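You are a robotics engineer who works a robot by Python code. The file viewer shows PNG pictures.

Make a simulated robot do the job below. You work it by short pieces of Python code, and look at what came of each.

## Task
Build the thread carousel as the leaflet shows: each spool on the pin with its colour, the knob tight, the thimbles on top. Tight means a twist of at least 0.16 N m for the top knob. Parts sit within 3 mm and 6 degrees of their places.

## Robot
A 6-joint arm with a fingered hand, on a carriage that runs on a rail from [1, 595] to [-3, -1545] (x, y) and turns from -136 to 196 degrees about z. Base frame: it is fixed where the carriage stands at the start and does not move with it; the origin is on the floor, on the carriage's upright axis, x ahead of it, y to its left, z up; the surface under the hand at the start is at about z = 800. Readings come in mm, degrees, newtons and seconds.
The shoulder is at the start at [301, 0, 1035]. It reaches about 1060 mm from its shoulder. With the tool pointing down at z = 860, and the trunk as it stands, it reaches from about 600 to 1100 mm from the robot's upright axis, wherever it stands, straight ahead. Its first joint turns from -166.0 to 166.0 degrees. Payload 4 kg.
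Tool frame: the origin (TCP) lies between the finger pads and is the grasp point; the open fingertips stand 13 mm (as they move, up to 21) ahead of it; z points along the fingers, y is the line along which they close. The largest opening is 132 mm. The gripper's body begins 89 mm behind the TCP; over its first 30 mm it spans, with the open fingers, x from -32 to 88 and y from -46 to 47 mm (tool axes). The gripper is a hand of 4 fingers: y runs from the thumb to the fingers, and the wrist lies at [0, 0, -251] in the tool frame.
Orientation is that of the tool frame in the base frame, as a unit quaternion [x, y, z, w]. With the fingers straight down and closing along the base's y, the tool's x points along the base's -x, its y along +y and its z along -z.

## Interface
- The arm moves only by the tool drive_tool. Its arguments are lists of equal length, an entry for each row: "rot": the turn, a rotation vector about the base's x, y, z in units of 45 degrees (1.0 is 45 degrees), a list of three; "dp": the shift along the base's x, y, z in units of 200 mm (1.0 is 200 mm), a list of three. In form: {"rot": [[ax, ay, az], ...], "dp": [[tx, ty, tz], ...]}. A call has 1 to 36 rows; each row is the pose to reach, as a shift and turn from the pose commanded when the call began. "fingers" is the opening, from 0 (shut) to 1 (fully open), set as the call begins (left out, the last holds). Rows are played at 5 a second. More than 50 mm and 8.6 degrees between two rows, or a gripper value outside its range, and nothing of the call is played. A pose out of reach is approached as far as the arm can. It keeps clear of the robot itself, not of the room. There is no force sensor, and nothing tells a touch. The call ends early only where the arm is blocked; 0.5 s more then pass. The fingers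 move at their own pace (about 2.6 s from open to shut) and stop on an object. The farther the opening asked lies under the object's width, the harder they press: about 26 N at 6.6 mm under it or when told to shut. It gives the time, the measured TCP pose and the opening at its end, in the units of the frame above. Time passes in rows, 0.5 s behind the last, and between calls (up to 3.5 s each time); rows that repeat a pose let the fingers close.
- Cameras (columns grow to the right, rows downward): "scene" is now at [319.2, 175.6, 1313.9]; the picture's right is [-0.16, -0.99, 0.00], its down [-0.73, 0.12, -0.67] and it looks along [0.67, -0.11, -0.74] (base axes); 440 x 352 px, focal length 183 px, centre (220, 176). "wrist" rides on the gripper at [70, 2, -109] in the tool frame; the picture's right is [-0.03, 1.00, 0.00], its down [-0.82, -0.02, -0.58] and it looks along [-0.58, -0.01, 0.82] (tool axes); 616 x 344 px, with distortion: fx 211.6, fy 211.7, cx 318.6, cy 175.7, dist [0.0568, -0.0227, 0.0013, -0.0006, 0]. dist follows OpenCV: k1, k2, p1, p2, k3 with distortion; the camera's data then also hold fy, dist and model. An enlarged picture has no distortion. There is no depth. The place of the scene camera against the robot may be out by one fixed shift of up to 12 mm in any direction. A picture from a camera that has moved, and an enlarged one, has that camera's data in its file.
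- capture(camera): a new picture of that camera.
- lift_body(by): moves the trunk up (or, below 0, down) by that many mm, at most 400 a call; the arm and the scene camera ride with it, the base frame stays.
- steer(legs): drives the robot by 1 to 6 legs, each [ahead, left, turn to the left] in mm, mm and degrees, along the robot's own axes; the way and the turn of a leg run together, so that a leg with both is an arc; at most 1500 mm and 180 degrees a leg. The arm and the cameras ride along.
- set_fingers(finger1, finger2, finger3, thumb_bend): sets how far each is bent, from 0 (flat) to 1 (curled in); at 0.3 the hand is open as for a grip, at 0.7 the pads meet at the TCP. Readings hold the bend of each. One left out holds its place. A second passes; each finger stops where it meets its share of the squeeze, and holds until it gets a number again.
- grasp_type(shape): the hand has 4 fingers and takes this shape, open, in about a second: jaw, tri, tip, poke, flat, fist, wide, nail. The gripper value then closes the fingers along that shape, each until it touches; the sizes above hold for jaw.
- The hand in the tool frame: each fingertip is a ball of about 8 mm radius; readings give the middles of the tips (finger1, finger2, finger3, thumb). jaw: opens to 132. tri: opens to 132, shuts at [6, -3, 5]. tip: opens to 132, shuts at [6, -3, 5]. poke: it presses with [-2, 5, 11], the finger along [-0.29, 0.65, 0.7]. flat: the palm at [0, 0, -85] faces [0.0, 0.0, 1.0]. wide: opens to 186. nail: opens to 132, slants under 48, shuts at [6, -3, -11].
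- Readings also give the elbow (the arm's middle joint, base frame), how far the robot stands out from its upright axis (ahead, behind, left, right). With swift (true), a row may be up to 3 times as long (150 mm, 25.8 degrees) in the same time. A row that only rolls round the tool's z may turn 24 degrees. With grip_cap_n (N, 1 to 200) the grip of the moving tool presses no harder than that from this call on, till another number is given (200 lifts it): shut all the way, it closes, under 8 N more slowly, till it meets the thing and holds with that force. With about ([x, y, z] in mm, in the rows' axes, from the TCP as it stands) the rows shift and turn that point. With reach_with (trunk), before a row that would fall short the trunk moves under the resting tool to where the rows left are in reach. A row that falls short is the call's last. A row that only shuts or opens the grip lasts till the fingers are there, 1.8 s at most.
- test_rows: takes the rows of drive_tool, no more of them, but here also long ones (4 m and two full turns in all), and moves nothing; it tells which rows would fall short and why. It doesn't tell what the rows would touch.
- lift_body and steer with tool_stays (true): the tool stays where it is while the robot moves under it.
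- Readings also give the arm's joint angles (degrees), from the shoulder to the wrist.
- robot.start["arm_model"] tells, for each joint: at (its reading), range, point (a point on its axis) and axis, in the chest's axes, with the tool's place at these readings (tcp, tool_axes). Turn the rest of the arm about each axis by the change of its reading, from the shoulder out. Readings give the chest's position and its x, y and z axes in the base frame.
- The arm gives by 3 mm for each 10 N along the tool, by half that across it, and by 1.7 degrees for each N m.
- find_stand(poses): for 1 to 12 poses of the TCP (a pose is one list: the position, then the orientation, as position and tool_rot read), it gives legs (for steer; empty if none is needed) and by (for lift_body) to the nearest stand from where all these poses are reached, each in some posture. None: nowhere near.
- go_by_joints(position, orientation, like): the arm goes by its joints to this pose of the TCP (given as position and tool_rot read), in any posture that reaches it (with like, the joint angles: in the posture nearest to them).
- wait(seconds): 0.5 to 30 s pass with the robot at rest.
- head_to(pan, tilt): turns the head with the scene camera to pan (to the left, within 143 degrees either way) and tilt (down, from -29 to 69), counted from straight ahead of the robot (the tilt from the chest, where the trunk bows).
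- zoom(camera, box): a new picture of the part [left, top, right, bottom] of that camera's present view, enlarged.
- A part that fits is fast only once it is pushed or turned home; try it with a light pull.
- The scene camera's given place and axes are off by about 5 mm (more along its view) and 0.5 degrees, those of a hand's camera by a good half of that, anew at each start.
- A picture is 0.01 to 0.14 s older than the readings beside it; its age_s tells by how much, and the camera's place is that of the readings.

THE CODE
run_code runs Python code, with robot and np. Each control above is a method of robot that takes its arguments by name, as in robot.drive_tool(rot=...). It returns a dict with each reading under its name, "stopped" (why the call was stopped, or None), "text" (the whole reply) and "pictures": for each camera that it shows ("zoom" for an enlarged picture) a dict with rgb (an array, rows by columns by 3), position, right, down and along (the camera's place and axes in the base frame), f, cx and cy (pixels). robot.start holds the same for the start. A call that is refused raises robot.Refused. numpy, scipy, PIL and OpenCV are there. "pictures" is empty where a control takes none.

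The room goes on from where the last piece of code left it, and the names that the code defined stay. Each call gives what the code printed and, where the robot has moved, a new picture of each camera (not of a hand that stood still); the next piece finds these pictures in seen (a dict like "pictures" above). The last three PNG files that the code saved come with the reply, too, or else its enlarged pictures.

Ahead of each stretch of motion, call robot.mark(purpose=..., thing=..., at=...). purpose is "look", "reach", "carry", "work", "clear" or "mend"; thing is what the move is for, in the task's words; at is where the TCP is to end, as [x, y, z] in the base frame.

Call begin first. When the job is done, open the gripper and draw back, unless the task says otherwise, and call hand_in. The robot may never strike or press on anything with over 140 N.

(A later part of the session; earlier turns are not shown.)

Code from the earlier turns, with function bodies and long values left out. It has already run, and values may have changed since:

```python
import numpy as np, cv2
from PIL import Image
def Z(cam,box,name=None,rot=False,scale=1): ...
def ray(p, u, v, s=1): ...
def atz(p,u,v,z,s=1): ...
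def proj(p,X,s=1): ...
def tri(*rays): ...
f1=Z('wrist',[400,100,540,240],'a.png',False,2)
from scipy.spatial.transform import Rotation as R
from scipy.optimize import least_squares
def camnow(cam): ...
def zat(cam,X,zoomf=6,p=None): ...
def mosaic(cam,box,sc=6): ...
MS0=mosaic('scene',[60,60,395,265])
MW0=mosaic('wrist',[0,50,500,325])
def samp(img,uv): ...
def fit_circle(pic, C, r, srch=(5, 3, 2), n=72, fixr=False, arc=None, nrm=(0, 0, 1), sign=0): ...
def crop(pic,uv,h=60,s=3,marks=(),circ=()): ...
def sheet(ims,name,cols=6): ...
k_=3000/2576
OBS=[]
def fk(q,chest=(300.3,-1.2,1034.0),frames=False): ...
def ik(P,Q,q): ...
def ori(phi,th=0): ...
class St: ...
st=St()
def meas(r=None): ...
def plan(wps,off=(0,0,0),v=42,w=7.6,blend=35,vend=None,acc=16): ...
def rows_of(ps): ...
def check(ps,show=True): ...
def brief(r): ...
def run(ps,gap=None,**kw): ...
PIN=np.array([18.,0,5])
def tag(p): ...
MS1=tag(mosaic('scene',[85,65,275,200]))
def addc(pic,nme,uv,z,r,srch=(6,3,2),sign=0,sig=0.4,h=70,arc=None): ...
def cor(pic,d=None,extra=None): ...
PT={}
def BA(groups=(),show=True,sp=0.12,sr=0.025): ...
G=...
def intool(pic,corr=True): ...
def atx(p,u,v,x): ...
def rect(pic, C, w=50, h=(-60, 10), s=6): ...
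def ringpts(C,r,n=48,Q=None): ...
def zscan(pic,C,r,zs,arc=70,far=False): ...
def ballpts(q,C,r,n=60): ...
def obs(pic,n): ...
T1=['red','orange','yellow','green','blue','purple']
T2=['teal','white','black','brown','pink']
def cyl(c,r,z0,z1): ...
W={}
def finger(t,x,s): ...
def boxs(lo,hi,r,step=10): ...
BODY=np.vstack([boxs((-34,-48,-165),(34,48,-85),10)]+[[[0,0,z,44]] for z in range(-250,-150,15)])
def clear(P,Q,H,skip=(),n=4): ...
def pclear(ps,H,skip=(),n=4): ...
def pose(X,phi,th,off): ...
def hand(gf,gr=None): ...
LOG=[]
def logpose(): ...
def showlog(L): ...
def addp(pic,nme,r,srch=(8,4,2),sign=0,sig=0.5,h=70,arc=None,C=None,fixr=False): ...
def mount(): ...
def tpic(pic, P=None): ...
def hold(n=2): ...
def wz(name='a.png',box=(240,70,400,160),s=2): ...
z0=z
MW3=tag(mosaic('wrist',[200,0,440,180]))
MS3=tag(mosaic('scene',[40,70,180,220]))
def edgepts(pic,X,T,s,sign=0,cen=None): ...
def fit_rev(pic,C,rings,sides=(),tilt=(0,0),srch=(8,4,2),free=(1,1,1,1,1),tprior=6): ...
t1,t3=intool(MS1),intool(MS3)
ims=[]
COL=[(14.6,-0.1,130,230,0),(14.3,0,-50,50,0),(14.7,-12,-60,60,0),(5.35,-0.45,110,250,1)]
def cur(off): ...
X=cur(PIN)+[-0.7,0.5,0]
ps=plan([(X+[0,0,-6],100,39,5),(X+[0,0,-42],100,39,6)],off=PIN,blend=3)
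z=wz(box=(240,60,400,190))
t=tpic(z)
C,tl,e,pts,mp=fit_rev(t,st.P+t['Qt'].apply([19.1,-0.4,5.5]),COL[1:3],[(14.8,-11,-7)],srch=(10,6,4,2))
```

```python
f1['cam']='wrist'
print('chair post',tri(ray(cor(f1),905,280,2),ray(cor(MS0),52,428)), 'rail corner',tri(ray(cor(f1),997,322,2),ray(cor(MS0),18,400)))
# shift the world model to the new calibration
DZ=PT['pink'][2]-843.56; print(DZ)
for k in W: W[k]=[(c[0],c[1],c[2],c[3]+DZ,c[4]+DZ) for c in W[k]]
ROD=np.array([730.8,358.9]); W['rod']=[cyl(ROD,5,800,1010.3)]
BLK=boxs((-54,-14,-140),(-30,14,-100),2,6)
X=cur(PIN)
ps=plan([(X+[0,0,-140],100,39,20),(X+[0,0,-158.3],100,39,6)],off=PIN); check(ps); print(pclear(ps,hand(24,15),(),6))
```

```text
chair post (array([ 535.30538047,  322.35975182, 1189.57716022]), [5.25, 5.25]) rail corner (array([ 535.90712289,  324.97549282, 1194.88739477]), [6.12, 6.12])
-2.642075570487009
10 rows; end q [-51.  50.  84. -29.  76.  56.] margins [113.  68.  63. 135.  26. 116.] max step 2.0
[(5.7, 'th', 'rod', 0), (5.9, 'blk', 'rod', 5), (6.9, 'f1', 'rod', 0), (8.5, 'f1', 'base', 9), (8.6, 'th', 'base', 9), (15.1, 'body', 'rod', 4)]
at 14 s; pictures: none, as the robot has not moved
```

```python
zc=Z('scene',[0,110,110,240],'a.png',False,2); zc['cam']='scene'
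print('chair post',tri(ray(cor(f1),905,280,2),ray(cor(MS3),8,745)))
o,d=ray(cor(f1),905,280,2); print([proj(cor(zc),o+d*(z-o[2])/d[2],2)[0].round().tolist()+(o+d*(z-o[2])/d[2]).round().tolist() for z in(700,750,800,850,900,950,1000)])
print('table left edge',atz(cor(MS0),40,1180,799.5).round(),atz(cor(MS0),300,565,799.5).round())
```

```text
chair post (array([711.12739379, 634.74644459, 897.27627769]), [1.24, 1.24])
[[174.0, 522.0, 832.0, 854.0, 700.0], [182.0, 509.0, 802.0, 799.0, 750.0], [193.0, 493.0, 771.0, 744.0, 800.0], [205.0, 475.0, 741.0, 689.0, 850.0], [219.0, 454.0, 710.0, 634.0, 900.0], [237.0, 427.0, 680.0, 578.0, 950.0], [258.0, 394.0, 649.0, 523.0, 1000.0]]
table left edge [558. 565. 800.] [986. 552. 800.]
at 14 s; pictures: a.png
```

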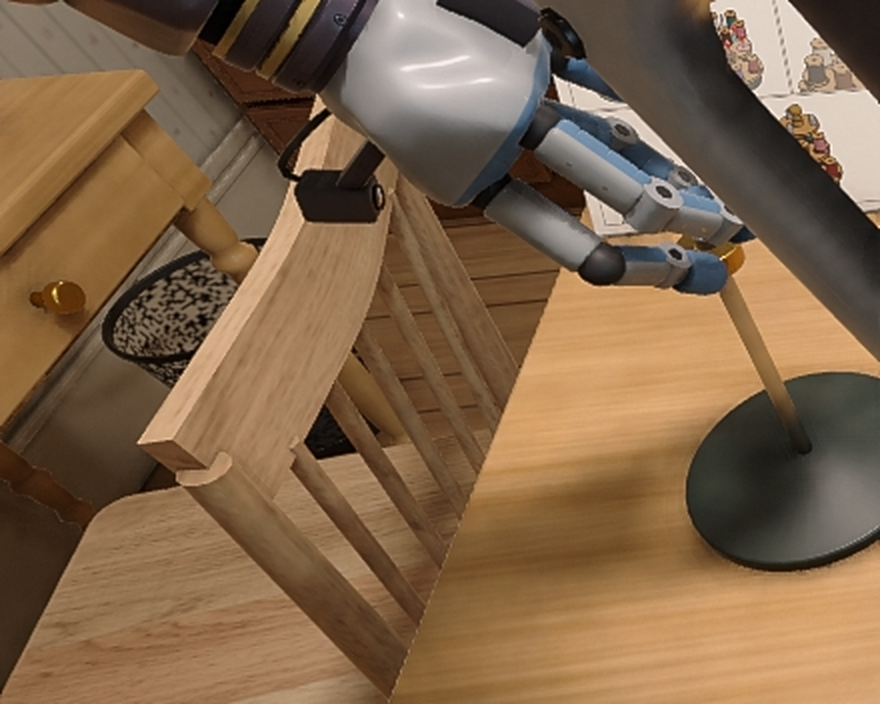

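```python
W['chair']=[cyl((x,655),20,400,930) for x in range(700,1100,20)]
r=run(ps)
pw=logpose(); z=wz(box=(220,40,420,190))
t=tpic(z); C,tl,e,pts,mp=fit_rev(t,st.P+t['Qt'].apply([19.1,-0.4,5.5]),COL[1:3],[(14.8,-11,-7)],srch=(10,6,4,2)); print(C.round(2),tl.round(2),e,t['Qt'].inv().apply(C-st.P).round(2),'shift',t['position']-cor(z)['position'])
zs=Z('scene',[110,150,190,220],'b.png',False,2); zs['cam']='scene'
```

```text
t 16.9 P [733.4 348.2 849. ] errP [0.12 0.08 0.09] errR [-0.05 -0.05 -0.17] gap 21.5 stop None q [-51.2, 49.9, 0.0, 84.3, -29.2, 75.9, 56.3] chest [300.3, -1.2, 1034.0]
   tips [[18.1, 19.7, 4.5], [-18.0, 14.8, 3.8], [-17.8, -13.7, 4.0], [17.7, -18.4, 6.3]] bend [0.63, 0.66, 0.67, 0.64]
[731.95 352.86 826.58] [9.02 4.13] 0.32 [17.89 -0.53 14.25] shift [-0.61513198  0.60522238 -0.66910515]
at 17 s; pictures: scene, wrist, a.png, b.png
```

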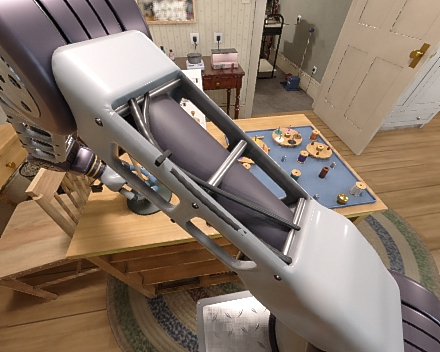

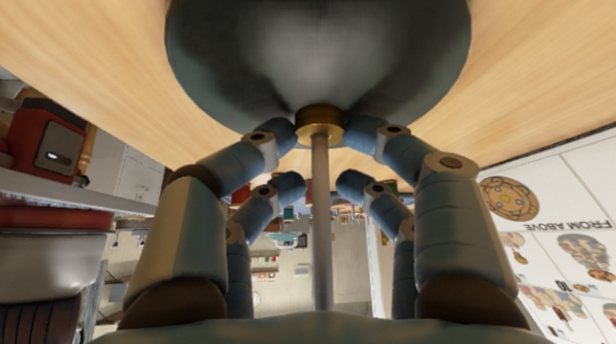

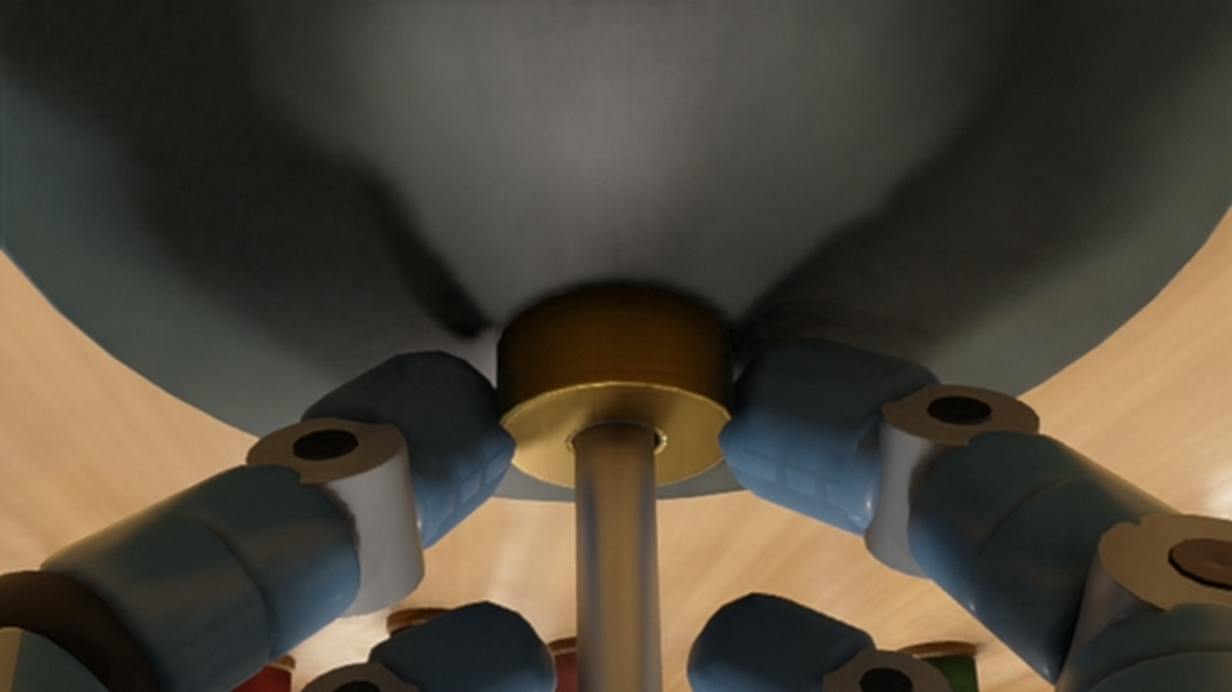

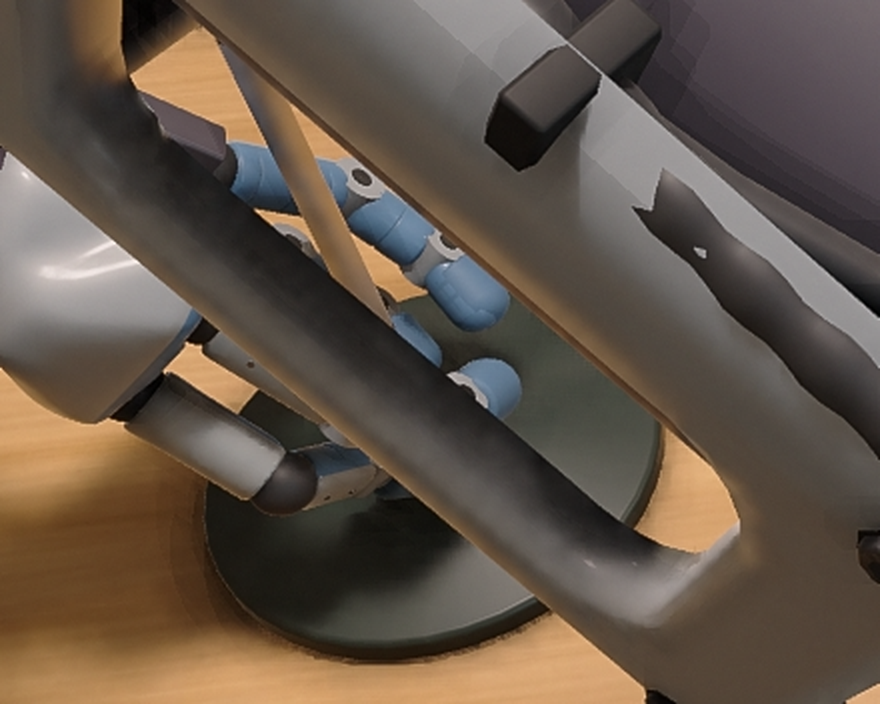

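```python
ML=tag(mosaic('wrist',[470,165,580,235]))
A=tri(ray(cor(MW0),1455*k_,887*k_),ray(cor(MS1),735,478))[0]; B=tri(ray(cor(MW0),1445*k_,1240*k_),ray(cor(MS0),848,249))[0]
A2=atz(cor(MS1),153,531,799.5); A1=atz(cor(MS1),735,478,799.5); print(A,B,A1,A2)
ey=(A1-A2)/np.linalg.norm(A1-A2); eu=B-A; eu-=ey*(eu@ey); eu/=np.linalg.norm(eu); print(ey,eu)
def leaf(pic,u0,u1,v0,v1,s):
    U,V=np.meshgrid(np.arange(u0,u1,1/s),np.arange(v1,v0,-1/s)); X=A+U[...,None]*ey+V[...,None]*eu
    uv=proj(cor(pic),X.reshape(-1,3)).reshape(*U.shape,2).astype(np.float32); return cv2.remap(pic['rgb'],uv[...,0],uv[...,1],cv2.INTER_CUBIC)
Image.fromarray(np.hstack([leaf(MW0,-140,-40,0,100,7),leaf(ML,-140,-40,0,100,7)])).save('a.png')
```

```text
[983.03767474 131.10068482 801.57180386] [1060.57856924  139.52734811  966.49127297] [986.13819597 130.73921812 799.5       ] [990.33662754 550.8761351  799.5       ]
[-0.00999251 -0.99995007  0.        ] [ 0.42507318 -0.00424776  0.90514902]
at 17 s; pictures: a.png
```

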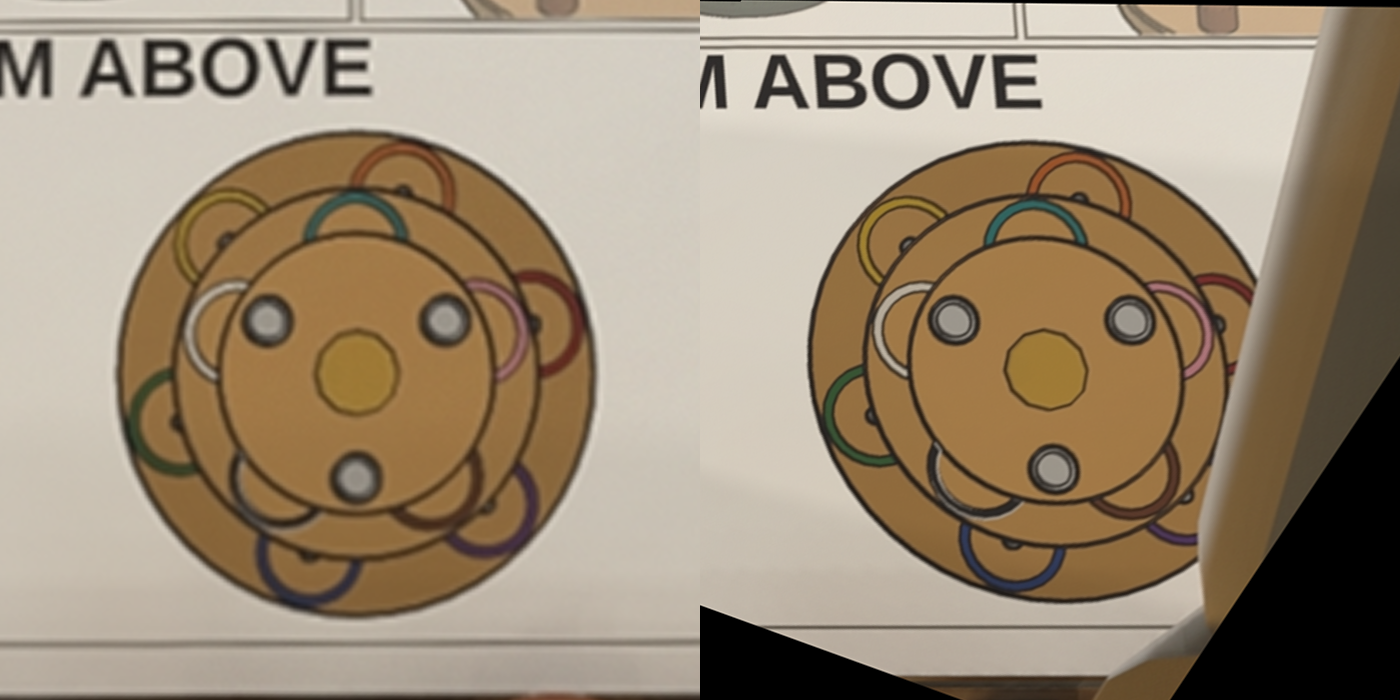

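```python
BA(G,show=['d_blue','hub3','pink','yellow','rodtip'],sp=0.45,sr=0.06)
def refresh():
    q=cor(MS0); zd=PT['d_blue'][2]; zh=PT['hub3'][2]
    for n in('d_yellow','d_orange','d_teal','d_pink','d_brown','d_black','d_white'): PT[n]=atz(q,*obs(MS0,n),zd)
    for n in('hub1','hub2'): PT[n]=atz(q,*obs(MS0,n),zh)
refresh()
for T,h in((T1,'hub1'),(T2,'hub2')):
    c=np.mean([PT['d_'+n] for n in T],0); print(h,c.round(1),PT[h].round(1),[(n,round(np.linalg.norm(PT['d_'+n]-c),1),round(np.degrees(np.arctan2(*(PT['d_'+n]-c)[1::-1])),1)) for n in T])
X=cur(PIN); H1=PT['hub1']
ps=plan([(X+[-1.5,8,200],100,39),((H1[0]-20,H1[1]+90,990),103,39),((H1[0],H1[1],880),103,39),((H1[0],H1[1],H1[2]-3),103,39,10)],off=PIN,blend=50); check(ps); print(pclear(ps,hand(38),(),8))
for z_ in(1060,850): print(ik(*pose([*ROD,z_],195.4,39,PIN),[-43,10,0,110,0,20,-50]))
```

```text
scene [-0.58 -6.85 -1.92 -0.28 -0.32 -0.25] [1.69 2.32 1.91 0.07 0.14 0.09]
wrist [-2.36 -2.19  0.41 -0.01 -0.02  0.17] [1.24 2.19 1.9  0.05 0.11 0.09]
views [[0.02, 0.08, -0.14, -0.02, -0.02, -0.02], [0.23, 0.3, 0.24, -0.02, 0.03, -0.0], [-0.84, -0.35, -0.3, -0.01, 0.01, -0.01], [0.26, -0.08, 0.2, 0.05, -0.01, 0.04]]
rms 0.31 outliers []
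d_blue [921.86  31.56 825.13] [1.35 1.34 2.59]
hub3 [ 849.45 -325.15  841.25] [1.46 1.54 2.63]
pink [757.9  126.04 841.08] [1.12 1.14 2.57]
rodtip [ 730.76  358.82 1010.43] [1.15 1.36 2.6 ]
yellow [780.18   8.34 847.15] [1.14 1.13 2.6 ]
hub1 [903.  -30.5 825.1] [902.8 -30.4 841.3] [('red', np.float64(64.9), np.float64(-166.9)), ('orange', np.float64(65.0), np.float64(-107.0)), ('yellow', np.float64(65.0), np.float64(-46.8)), ('green', np.float64(64.9), np.float64(13.1)), ('blue', np.float64(64.9), np.float64(73.1)), ('purple', np.float64(64.9), np.float64(133.1))]
hub2 [ 959.6 -230.3  825.1] [ 959.2 -230.1  841.3] [('teal', np.float64(45.0), np.float64(40.2)), ('white', np.float64(45.0), np.float64(112.1)), ('black', np.float64(45.1), np.float64(-176.0)), ('brown', np.float64(44.9), np.float64(-104.1)), ('pink', np.float64(45.4), np.float64(-31.9))]
21 rows; end q [-11.  43.  99. -53.  52.  38.] margins [112.  69.  48. 111.  22. 116.] max step 4.2
[(4.1, 'f1', 'hub1plate', 20), (4.1, 'th', 'hub1plate', 20), (5.1, 'th', 'hub1', 20), (6.4, 'blk', 'rod', 0), (6.9, 'f1', 'hub1', 20), (12.7, 'th', 'rod', 0), (13.9, 'f1', 'rod', 0), (15.7, 'body', 'rod', 0)]
(array([-48.05580598,   7.88548453,   0.        , 116.26387653,
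       -44.49438145,  28.98544189, -22.83337324]), 2.2034074315971394e-13)
(array([ -48.05079732,   28.80050568,    0.        ,  126.74502888,
       -115.32698895,   22.06691809,   53.53675486]), 2.713217980127664e-13)
at 17 s; pictures: none, as the robot has not moved
```

```python
ps=plan([(X+[-1.5,8,200],100,39),((H1[0]-20,H1[1]+90,990),55,39),((H1[0],H1[1],880),43,39),((H1[0],H1[1],H1[2]-2.5),43,39,10)],off=PIN,blend=50); check(ps); print(pclear(ps,hand(38),(),8))
for z_ in(1060,850): print(ik(*pose([*ROD,z_],135.4,39,PIN),[-43,10,0,110,0,60,-20]))
print(robot.test_rows(**rows_of(ps))['text'])
```

```text
21 rows; end q [ -6.  58.  66. -22.  89.  60.] margins [112.  60.  63. 135.  18. 112.] max step 4.4
[(4.6, 'f1', 'hub1plate', 20), (4.6, 'th', 'hub1plate', 20), (4.9, 'th', 'hub1', 20), (6.4, 'blk', 'rod', 0), (7.1, 'f1', 'hub1', 20), (12.7, 'th', 'rod', 0), (13.9, 'f1', 'rod', 0), (15.7, 'body', 'rod', 0)]
(array([-54.92050222,  24.5085533 ,   0.        ,  92.09814539,
       -39.92720426,  75.22613939,  24.23768466]), 2.6881839976429184e-13)
(array([-54.92014403,  40.09705962,   0.        , 101.97289189,
       -47.94852119,  56.70084426,  43.51797699]), 2.7383329064095507e-13)
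every row is in reach
fingertips at the last pose, as now bent (base frame): [[917.0, -45.0, 839.0], [893.0, -60.0, 863.0], [873.0, -38.0, 863.0], [890.0, -17.0, 838.0]]
at 17 s; pictures: scene, wrist
```

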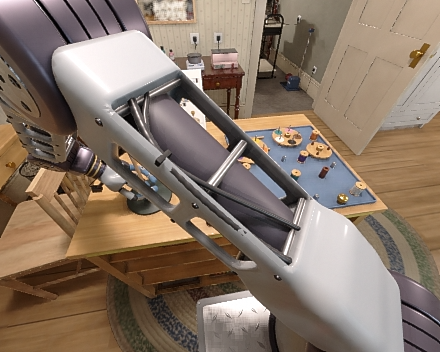

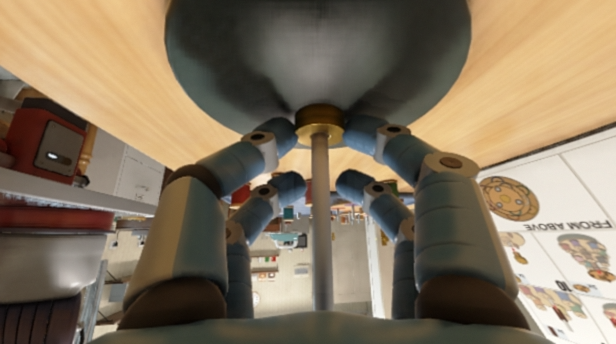

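```python
BODY=np.vstack([BODY,[[0,0,-251,68]]])
print(pclear(ps,{'body':BODY},(),3))
W['collar']=[cyl(ROD,14.8,820,832)]
robot.mark(purpose='clear',thing='brass collar',at=(st.P+[0,0,200]).round().tolist())
r=run(hold(1),gap=40)
robot.mark(purpose='reach',thing='big tray',at=ps[-1][0].round().tolist())
r=run(ps)
pw=logpose(); z=wz(box=(220,40,420,190))
```

```text
[(15.7, 'body', 'rod', 0), (21.1, 'body', 'leaflet', 20), (46.1, 'body', 'hub1plate', 20)]
t 18.3 P [733.3 348.2 849. ] errP [0.02 0.08 0.09] errR [-0.05 -0.05 -0.17] gap 38.5 stop None q [-51.2, 49.9, 0.0, 84.4, -29.2, 75.9, 56.3] chest [300.3, -1.2, 1034.0]
   tips [[18.0, 28.1, 5.1], [-18.2, 26.7, 5.0], [-17.9, -27.2, 5.5], [18.1, -27.9, 6.6]] bend [0.58, 0.59, 0.58, 0.58]
t 22.9 P [893.6 -37.7 853.5] errP [-1.3   0.06 -0.47] errR [-0.11  0.24 -0.19] gap 38.5 stop None q [-5.6, 57.8, 0.0, 66.4, -22.5, 88.9, 60.0] chest [300.3, -1.2, 1034.0]
   tips [[18.0, 28.1, 5.1], [-18.2, 26.7, 5.0], [-17.9, -27.2, 5.5], [18.1, -27.9, 6.6]] bend [0.58, 0.58, 0.58, 0.58]
at 23 s; pictures: scene, wrist, a.png
```

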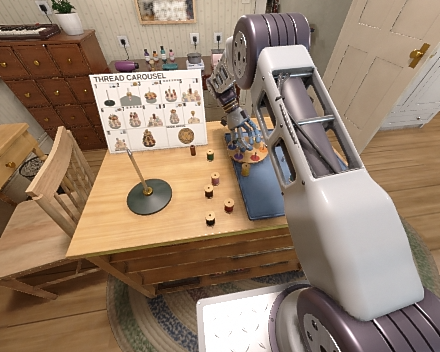

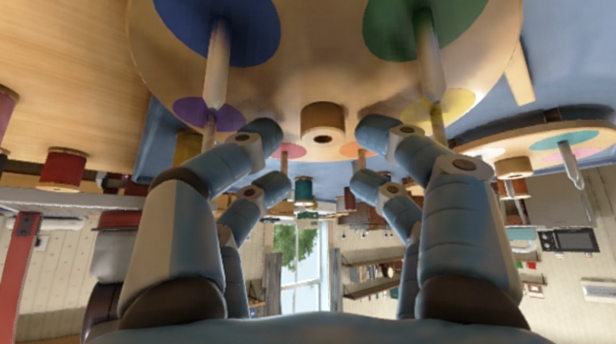

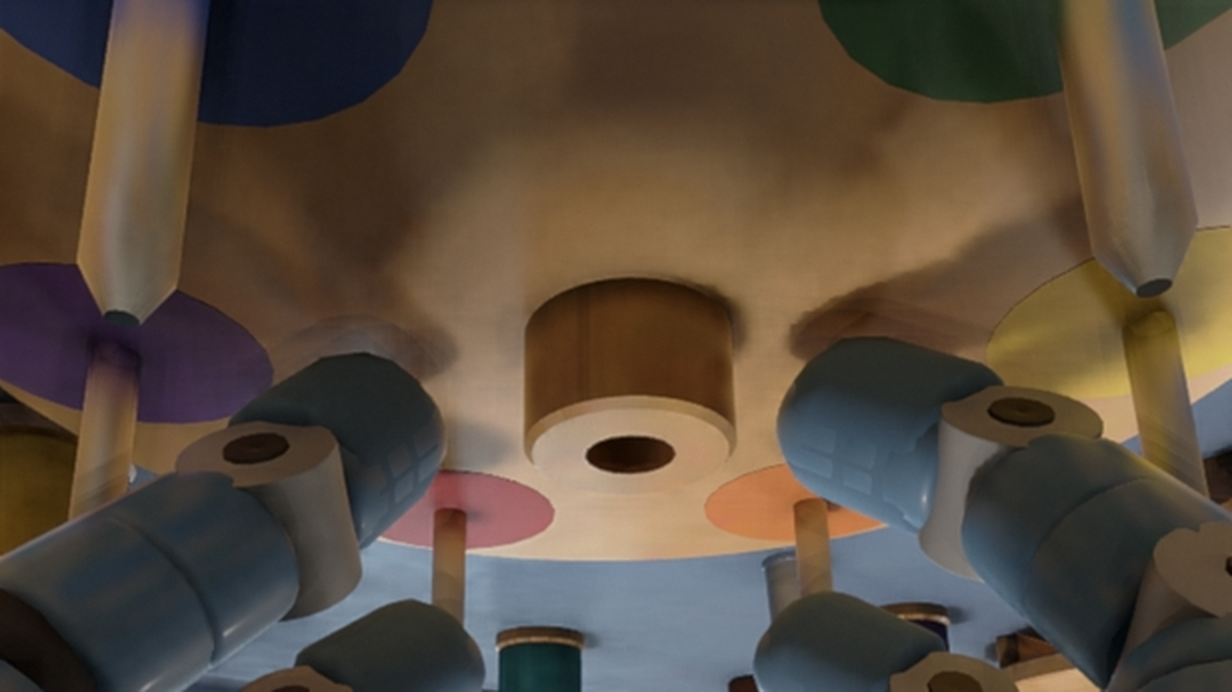

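```python
MW4=tag(mosaic('wrist',[20,0,616,220]))
ims=[]
for n in('blue','green','purple','yellow','red','orange'): addp(MW4,'d_'+n,18.85,srch=(20,10,4,2) if n in('blue','green') else (12,6,3,2),h=500 if n in('blue','green') else 200,sig=2 if n in('blue','green') else 1)
addp(MW4,'hub1',5.35,srch=(20,10,4,2),sign=1,h=150,sig=0.7)
addp(MW4,'hub2',5.35,srch=(8,4,2),sign=1,h=150,sig=1)
addp(MW4,'d_teal',18.85,srch=(10,4,2),h=200,sig=1.5)
addp(MW4,'red',15.3,srch=(10,4,2),h=200,sig=2)
sheet(ims,'a.png',5)
G=[['black','red','brown','pink','green'],['yellow','white','blue','teal','purple','orange'],['d_'+n for n in T1]]
```

```text
wrist d_blue [923.5   32.3  825.13] 18.73 0.35
wrist d_green [967.47 -14.77 825.12] 18.74 0.41
wrist d_purple [860.78  17.79 825.12] 18.79 0.37
wrist d_yellow [948.61 -76.28 825.13] 18.82 0.2
wrist d_red [841.98 -43.63 825.14] 18.86 0.19
wrist d_orange [886.63 -91.19 825.13] 19.5 0.48
wrist hub1 [905.29 -28.75 841.25] 5.39 0.16
wrist hub2 [ 960.43 -225.45  841.25] 5.33 0.09
wrist d_teal [ 994.34 -198.46  825.13] 18.81 0.37
wrist red [641.12  99.09 841.11] 15.3 0.14
at 23 s; pictures: a.png
```

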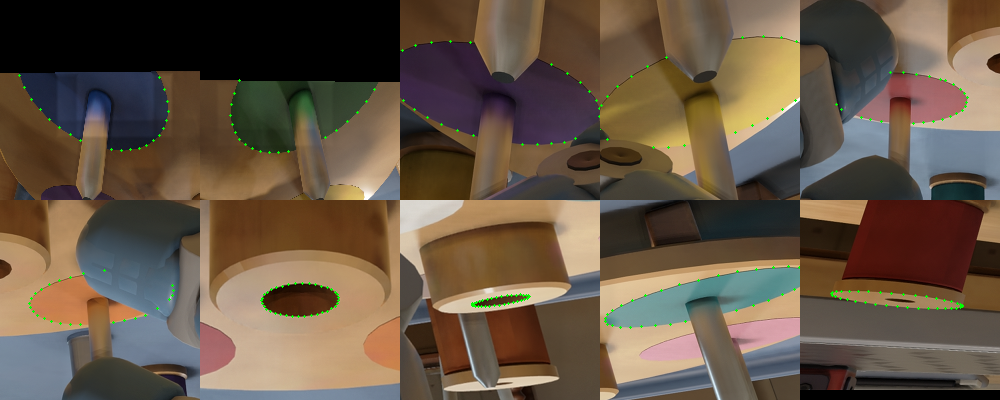

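```python
OBS[:]=[o for o in OBS if not(o[0] is MW4 and o[1]=='d_orange')]
BA(G,show=['d_blue','hub1','hub2','hub3','pink','yellow','rodtip'],sp=0.45,sr=0.06); print(mount()[0])
t=tpic(MW4); sh=t['position']-cor(MW4)['position']; print('shift',sh)
def locate(t,pic,names):
    # shift of the known points that best fits their pixels in this picture
    uv=np.array([obs(pic,n) for n in names]); X=np.array([PT[n] for n in names])
    s=least_squares(lambda d:(proj(t,X+d)-uv).ravel(),np.zeros(3),loss='soft_l1'); return s.x,np.abs(s.fun).max()
d,e=locate(t,MW4,['hub1','d_blue','d_green','d_purple','d_yellow','d_red']); print(d,e,'hub',PT['hub1']+d,'pinch',st.P+t['Qt'].apply(PIN), t['Qt'].inv().apply(PT['hub1']+d-st.P))
zs=Z('scene',[110,140,190,220],'b.png',False,2); zs['cam']='scene'
q=cor(zs); print(fit_circle(q,[*ROD,807.5],75.3,srch=(6,3,2),arc=(-70,110))[:3], fit_circle(cor(MS0),[*ROD,807.5],75.3,srch=(6,3,2),arc=(-70,110))[:3])
print(zscan(zs,[*ROD,830],14.8,np.arange(810,840,0.2),40))
```

```text
scene [-1.27 -7.73 -2.46 -0.28 -0.28 -0.23] [1.44 1.51 1.42 0.06 0.12 0.08]
wrist [-1.68 -1.4   0.08 -0.01 -0.01  0.18] [0.89 1.45 1.14 0.05 0.1  0.07]
views [[-0.15, 0.19, -0.16, -0.03, -0.06, -0.02], [0.27, 0.24, 0.09, -0.0, 0.03, 0.01], [-0.65, -0.7, -0.37, -0.0, 0.01, -0.02], [0.44, -0.27, 0.12, 0.06, -0.02, 0.05], [-0.04, 0.34, 0.3, -0.01, 0.04, -0.01]]
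rms 0.28 outliers []
d_blue [923.06  31.43 825.52] [0.96 0.71 1.61]
hub1 [904.23 -30.73 841.52] [0.94 0.71 1.63]
hub2 [ 960.45 -230.76  841.59] [1.08 1.02 1.69]
hub3 [ 850.46 -325.91  841.65] [1.   1.02 1.7 ]
pink [758.76 126.18 841.6 ] [0.76 0.59 1.63]
rodtip [ 731.47  359.18 1011.21] [0.88 0.85 1.65]
yellow [781.05   8.27 847.62] [0.73 0.56 1.65]
[  70.45697877    1.01170592 -108.76229909]
shift [ 0.82825817 -0.71486897  0.13172032]
[ 1.11434069 -0.44418777 -0.13704742] 0.5316769121799325 hub [905.348807   -31.17859142 841.37971137] pinch [902.79735527 -30.44245634 838.70034346] [17.364306    2.27215577  2.05653019]
(array([733.04827444, 359.6731461 , 807.5       ]), np.float64(75.6202040404767), 0.0802045617230257) (array([732.80850657, 359.52360075, 807.5       ]), np.float64(75.65384651021657), 0.10846593714445293)
[(822.6, 15.2), (824.6, 1.4), (834.2, 32.1), (835.6, 21.5), (837.2, 1.3)]
at 23 s; pictures: b.png
```

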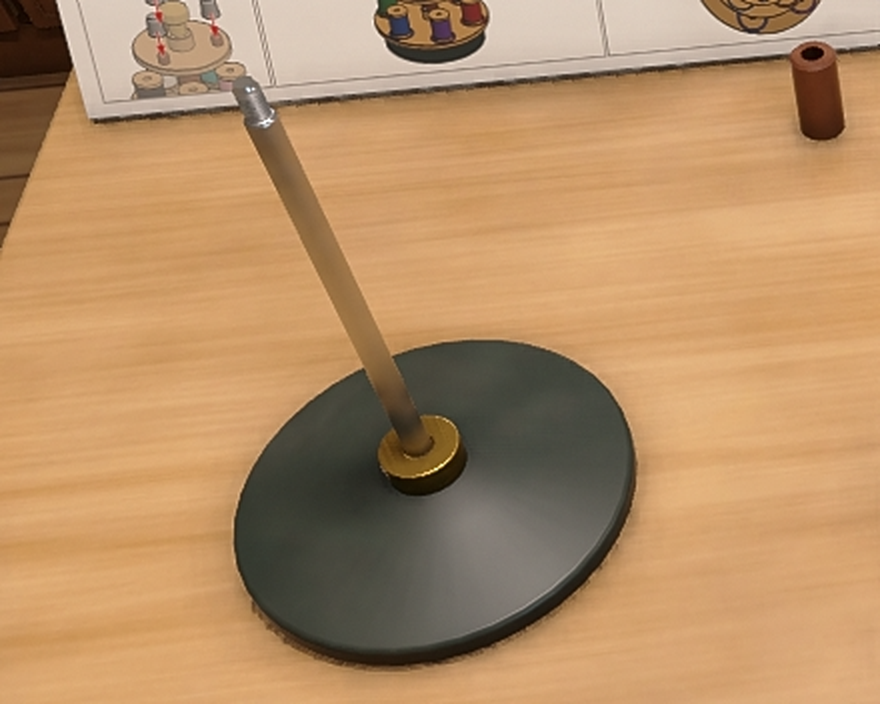

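```python
ROD=PT['rodtip'][:2].copy()
r=run(plan([((905.1,-31.0,837.0),43,39,4)],off=PIN))
r=run(hold(3),gap=8,grip_cap_n=20)
pw=logpose(); z0=wz('b.png',box=(220,40,420,190))
```

```text
t 23.5 P [897.5 -38.  853.1] errP [0.33 0.39 0.89] errR [-0.22  0.2  -0.16] gap 38.5 stop None q [-5.6, 58.2, 0.0, 65.7, -22.5, 89.1, 59.8] chest [300.4, -1.2, 1034.0]
   tips [[18.0, 28.1, 5.1], [-18.2, 26.7, 5.0], [-17.9, -27.2, 5.5], [18.1, -27.9, 6.6]] bend [0.58, 0.58, 0.58, 0.58]
t 25.0 P [897.4 -38.1 853. ] errP [0.23 0.29 0.79] errR [-0.22  0.2  -0.16] gap 8.2 stop None q [-5.6, 58.2, 0.0, 65.7, -22.5, 89.1, 59.8] chest [300.4, -1.2, 1034.0]
   tips [[18.9, 5.4, 2.6], [-17.5, 7.8, 2.8], [-18.4, -6.1, 2.1], [18.0, -6.5, 3.0]] bend [0.72, 0.71, 0.72, 0.69]
at 25 s; pictures: scene, wrist, b.png
```

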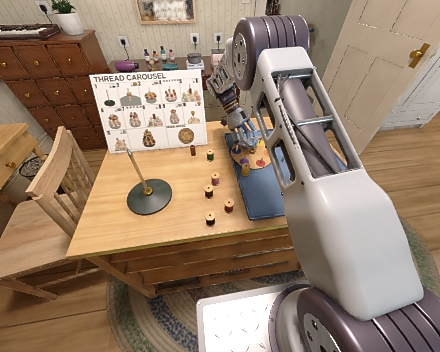

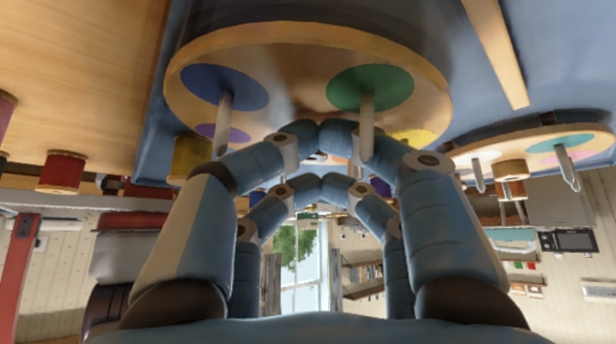

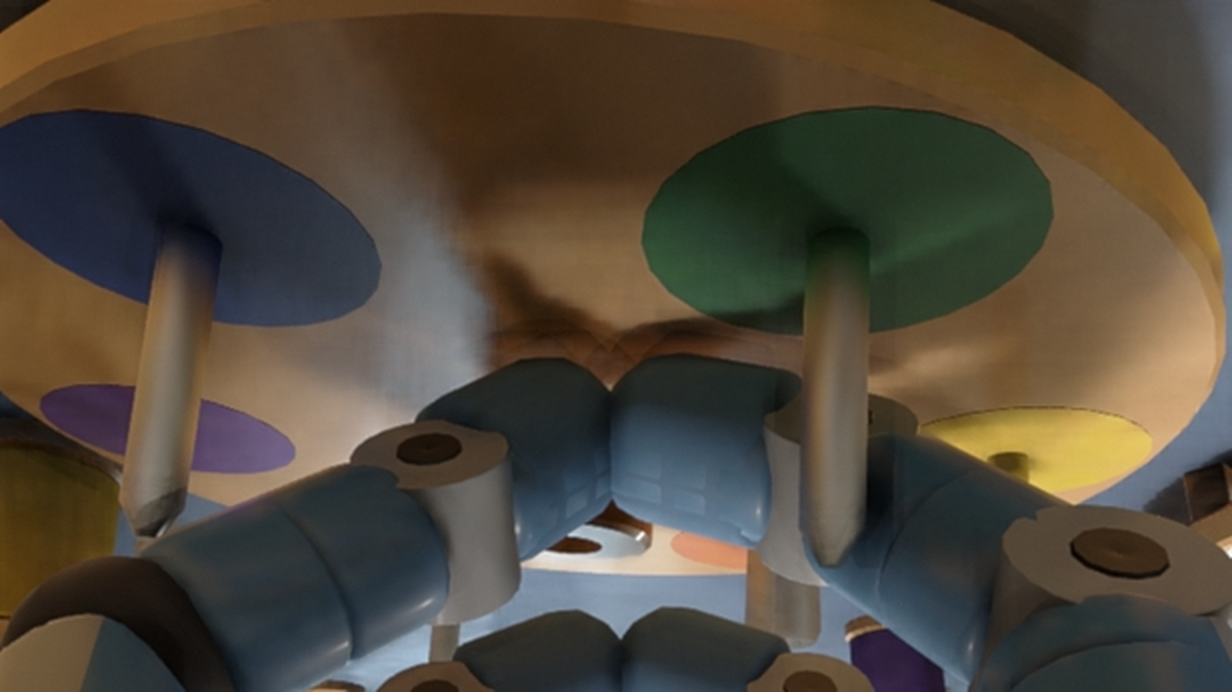

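```python
MW5=tag(mosaic('wrist',[20,0,616,240]))
MS5=tag(mosaic('scene',[190,110,290,200]))
Image.fromarray(MW5['rgb']).resize((MW5['rgb'].shape[1]*2//3,MW5['rgb'].shape[0]*2//3),Image.LANCZOS).save('w.png')
Image.fromarray(MS5['rgb']).resize((1200,1080),Image.LANCZOS).save('a.png')
```

```text
at 25 s; pictures: a.png
```

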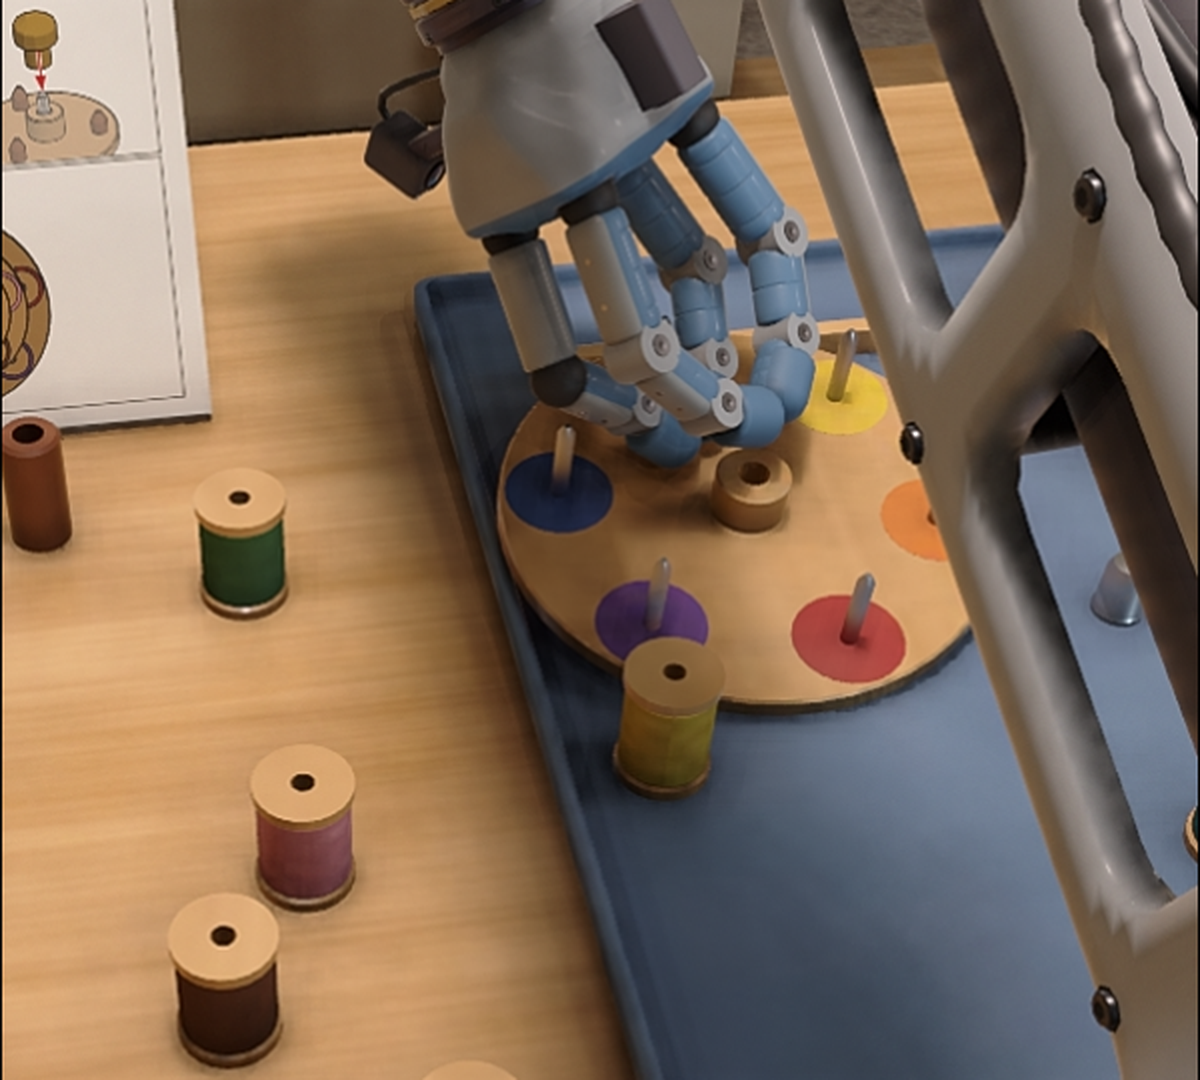

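View /workdir/runs/start0/w.png

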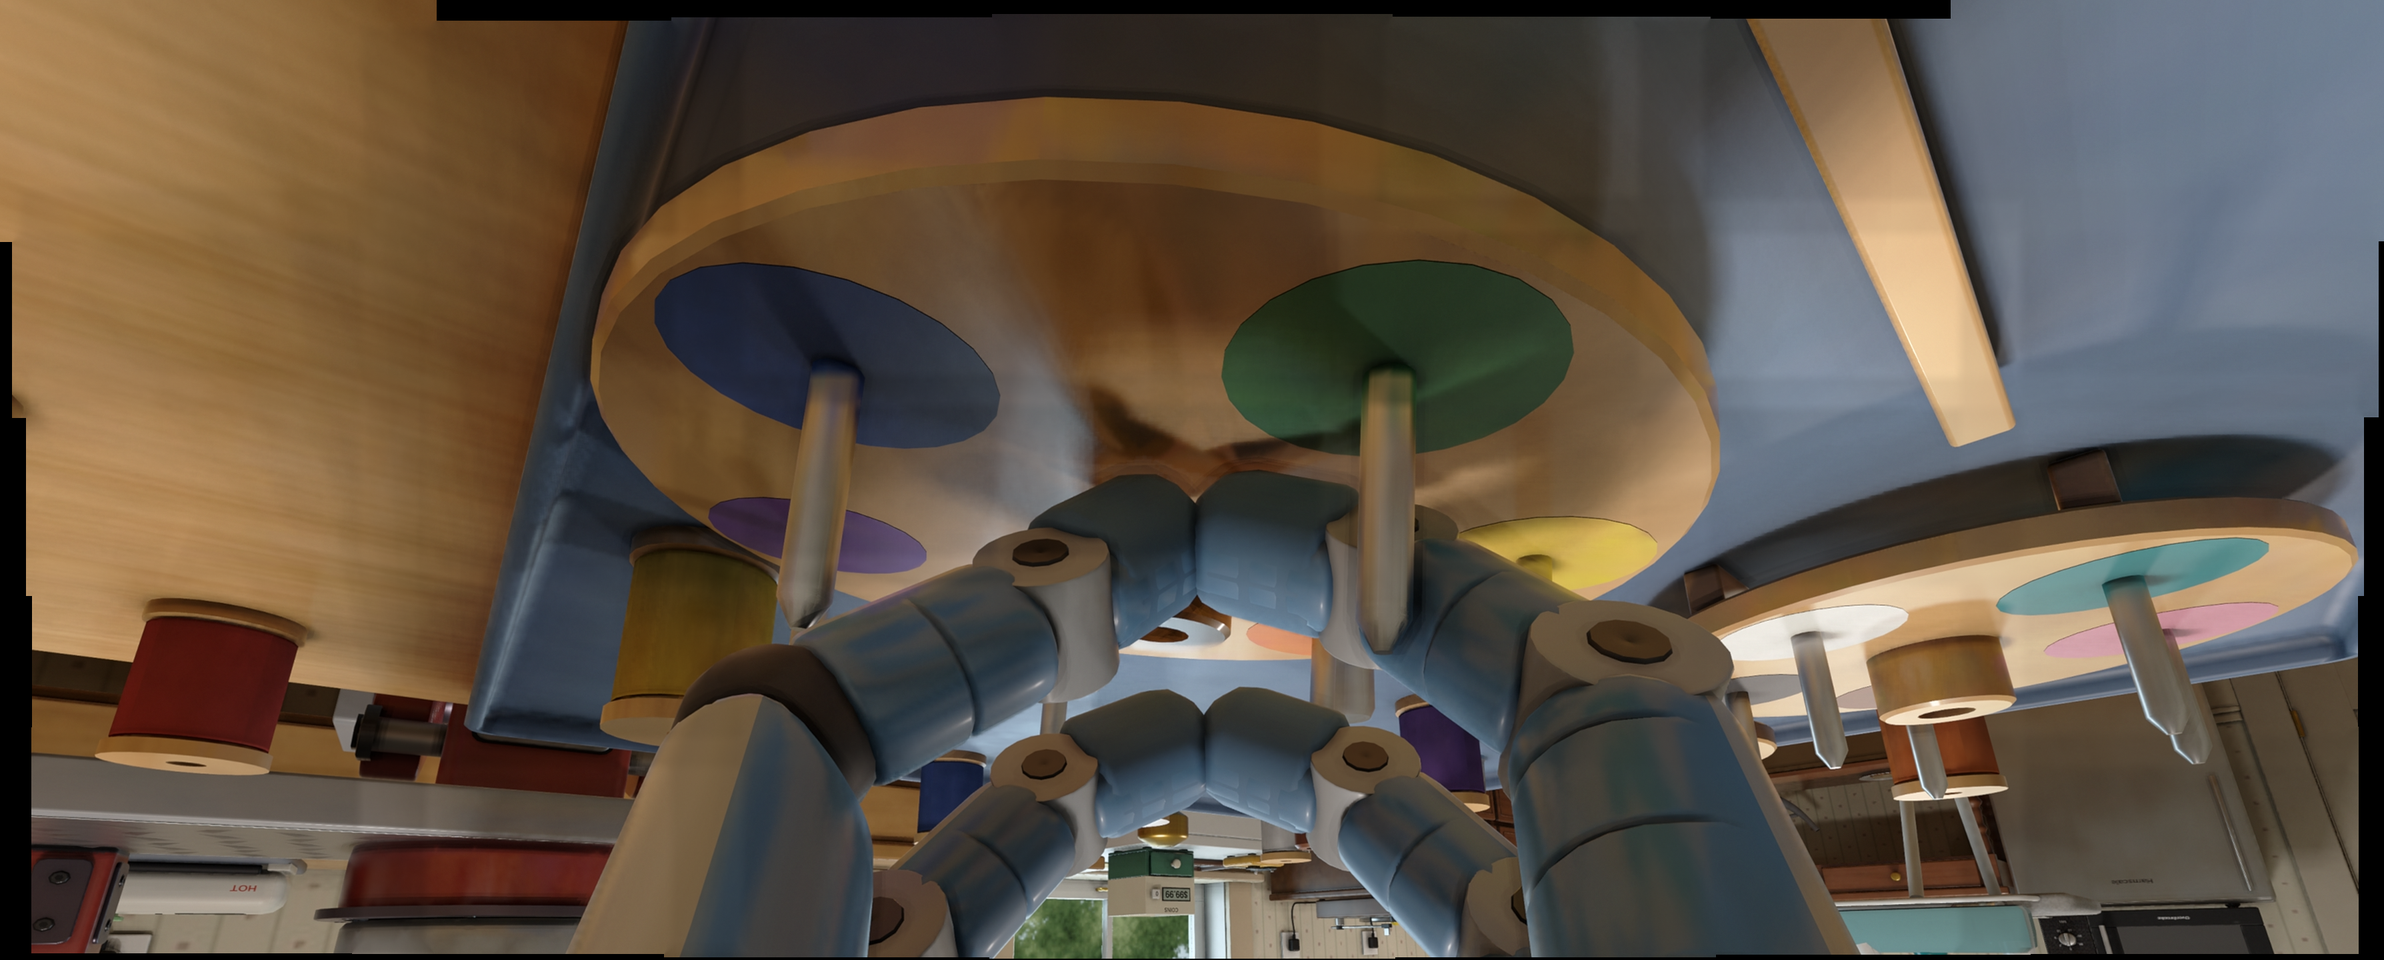

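```python
OBS_ALL=list(OBS)
ANG1=dict(green=0,blue=60,purple=120,red=180,orange=240,yellow=300); ANG2=dict(teal=0,white=72,black=144,brown=216,pink=288)
def trayR(x): return R.from_rotvec(np.radians([x[3],x[4],0]))*R.from_euler('z',x[5],degrees=True)
def disc(x,a,rp): return x[:3]+trayR(x).apply([rp*np.cos(np.radians(a)),rp*np.sin(np.radians(a)),0])
def fit_tray(pics,x,ANG,rp,srch=(10,5,3,2),free=(1,)*6,use=None,hub=True,rd=18.82):
    """x: plate-top centre, tilt x,y, yaw (deg); pics: posed pictures"""
    x=np.array(x,float); free=np.array(free,bool); a=np.linspace(0,2*np.pi,48,endpoint=False)
    E0=np.stack([np.cos(a),np.sin(a),0*a],1); T0=np.stack([-np.sin(a),np.cos(a),0*a],1)
    def model(x,k):
        Q=trayR(x); E=Q.apply(E0); T=Q.apply(T0)
        m=[(disc(x,an,rp)+rd*E,T) for n,an in ANG.items() if use is None or n in use[k]]
        if hub: m.append((x[:3]+Q.apply([0,0,16.05])+5.38*E,T))
        return m
    for s in srch:
        Es=[[edgepts(p,X,T,s) for X,T in model(x,k)] for k,p in enumerate(pics)]
        def res(y):
            xx=x.copy(); xx[free]=y
            return np.concatenate([((proj(p,m[0])-e[0])*e[1]).sum(1)[e[2]] for k,p in enumerate(pics) for m,e in zip(model(xx,k),Es[k])])
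        so=least_squares(res,x[free],loss='cauchy',f_scale=0.7 if s<5 else 2); x[free]=so.x
    return x,round(float(np.median(np.abs(so.fun))),2),[np.vstack([proj(p,m[0]) for m in model(x,k)]) for k,p in enumerate(pics)]
qs,qw=cor(MS5),cor(MW5)
px=[(qs,1.,dict(blue=(559,492),purple=(652,622),red=(848,638),yellow=(838,396))),(qw,3,dict(blue=(833,372),green=(1388,372),purple=(822,535),yellow=(1535,560)))]
x=least_squares(lambda x:np.concatenate([proj(p,disc(x,ANG1[n],65))[0]-np.array(uv)*k/2 for p,k,D in px for n,uv in D.items()]),[880,-50,820,0,0,13]).x; print(x)
x,e,mp=fit_tray([qs,qw],x,ANG1,65,use=[('blue','purple','red','yellow'),('blue','green','purple','yellow')]); print(x.round(2),e)
XT=x.copy()
sheet([crop(MS5,(380,260),180,1.7,[mp[0]]),crop(MW5,(1750,600),900,0.34,[mp[1]])],'a.png')
hub=x[:3]+trayR(x).apply([0,0,16]); print('hub top',hub,'normal',trayR(x).apply([0,0,1]))
P,Q=meas()
for n,an in ANG1.items():
    tip=disc(x,an,65)+trayR(x).apply([0,0,32]); print(n,tip.round(1),Q.inv().apply(tip-P).round(1))
t=intool(MW5)
for uv,xx in(((1040,551),27.8),((1629,640),29),((1366,749),-8.2),((1045,763),-8.2)): print(atx(t,uv[0]*1.5,uv[1]*1.5,xx).round(1))
```

```text
[ 8.80115857e+02 -4.41863269e+01  8.23485399e+02  5.89920936e-02
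 -7.25710590e+00  1.67950429e+01]
[ 8.7970e+02 -4.4650e+01  8.2365e+02 -3.0000e-02 -6.9000e+00  1.6450e+01] 0.49
hub top [877.78230566 -44.64627763 839.52977664] normal [-1.20108725e-01  4.93491362e-04  9.92760621e-01]
green [937.7 -26.2 862.9] [ 22.9  18.7 -31.5]
blue [891.   18.6 857.2] [ 23.5 -45.9 -24.7]
purple [8.291e+02 1.000e-01 8.497e+02] [-16.6 -74.5  17.8]
red [814.  -63.  847.9] [-57.3 -38.4  53.4]
orange [ 860.7 -107.8  853.6] [-57.9  26.2  46.6]
yellow [922.6 -89.4 861.1] [-17.8  54.8   4.1]
[ 27.8 -19.5 -14.8]
[ 29.   39.4 -40. ]
[-8.2 23.5 -8.7]
[ -8.2 -24.2 -10.4]
at 25 s; pictures: a.png
```

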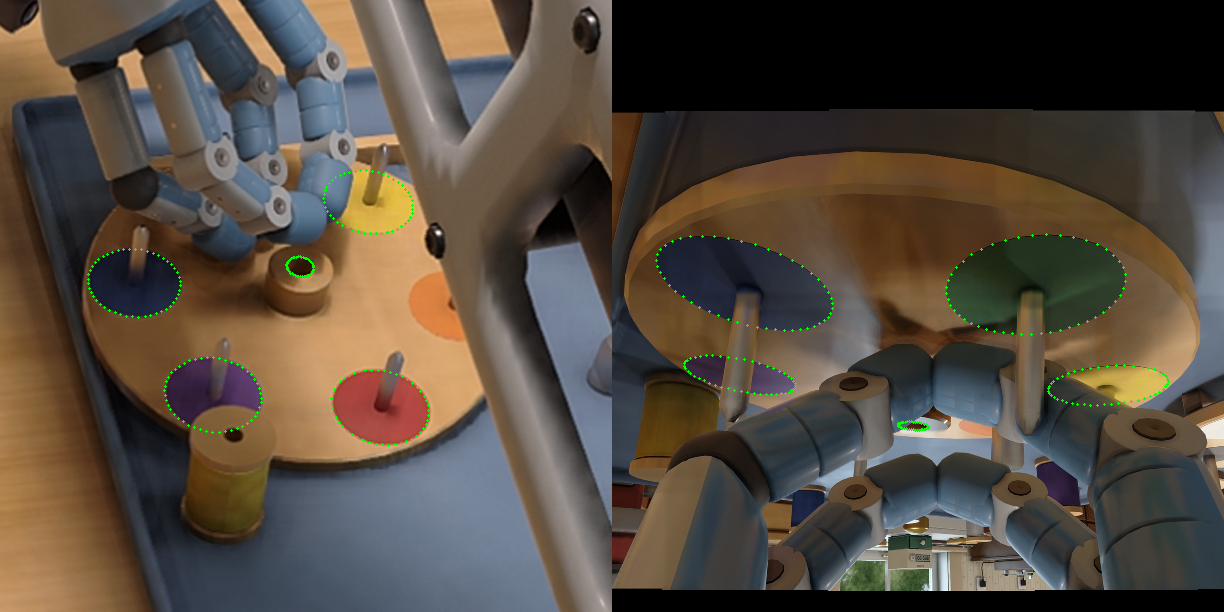

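```python
def trayW(x,ANG,rp,rr,pinh=32):
    Q=trayR(x); n=Q.apply([0,0,1]); L=[]
    for an in ANG.values():
        for h in np.arange(0,pinh,4): c=disc(x,an,rp)+n*h; L.append(cyl(c,2.8,c[2],c[2]+4))
    for u in np.arange(-rr,rr+1,8):
        for v in np.arange(-rr,rr+1,8):
            if np.hypot(u,v)<rr-4: c=x[:3]+Q.apply([u,v,0]); L.append(cyl(c,5.5,c[2]-6,c[2]))
    return L
W['hub1plate']=trayW(XT,ANG1,65,85.4); W['hub1']=[cyl(XT[:3]+trayR(XT).apply([0,0,h]),12.3,XT[2]+h-2,XT[2]+h+2) for h in(2,6,10,14)]
robot.mark(purpose='mend',thing='big tray',at=[868,-52,852])
X=cur(PIN)
r=run(plan([(X+[0,0,35],43,39,14),((880,-44,890),45,39,20)],off=PIN,blend=10))
r=robot.grasp_type(shape='jaw'); st.r=r; brief(r)
r=run(hold(2),gap=36,grip_cap_n=10)
pw=logpose(); z=wz(box=(180,40,460,220))
```

```text
t 26.5 P [871.7 -50.9 905.6] errP [-0.63  0.77  0.39] errR [-0.05 -0.11 -0.2 ] gap 8.7 stop None q [-5.0, 50.1, 0.0, 73.8, -23.8, 88.2, 57.9] chest [300.4, -1.2, 1034.0]
   tips [[18.0, 11.3, 4.6], [-18.1, 12.0, 5.5], [-18.4, -11.5, 5.7], [18.2, -12.7, 4.9]] bend [0.67, 0.68, 0.68, 0.67]
t 27.4 P [871.7 -50.7 905.5] errP [-0.63  0.97  0.29] errR [-0.07  0.11 -0.37] gap 122.6 stop None q [-5.1, 50.1, 0.0, 73.7, -23.7, 88.4, 57.9] chest [300.3, -1.2, 1034.0]
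   tips [[17.7, 72.7, 6.1], [-18.0, 73.1, 6.3], [-18.0, -72.2, 6.4], [18.3, -71.8, 5.9]] bend [0.31, 0.31, 0.31, 0.33]
t 29.8 P [871.7 -50.8 905.5] errP [-0.63  0.87  0.29] errR [-0.07  0.11 -0.37] gap 35.4 stop None q [-5.0, 50.1, 0.0, 73.7, -23.7, 88.4, 57.9] chest [300.3, -1.2, 1034.0]
   tips [[17.4, 24.6, 4.6], [-18.3, 25.8, 4.2], [-18.1, -24.6, 5.0], [18.1, -26.3, 5.9]] bend [0.59, 0.59, 0.6, 0.59]
at 30 s; pictures: scene, wrist, a.png
```

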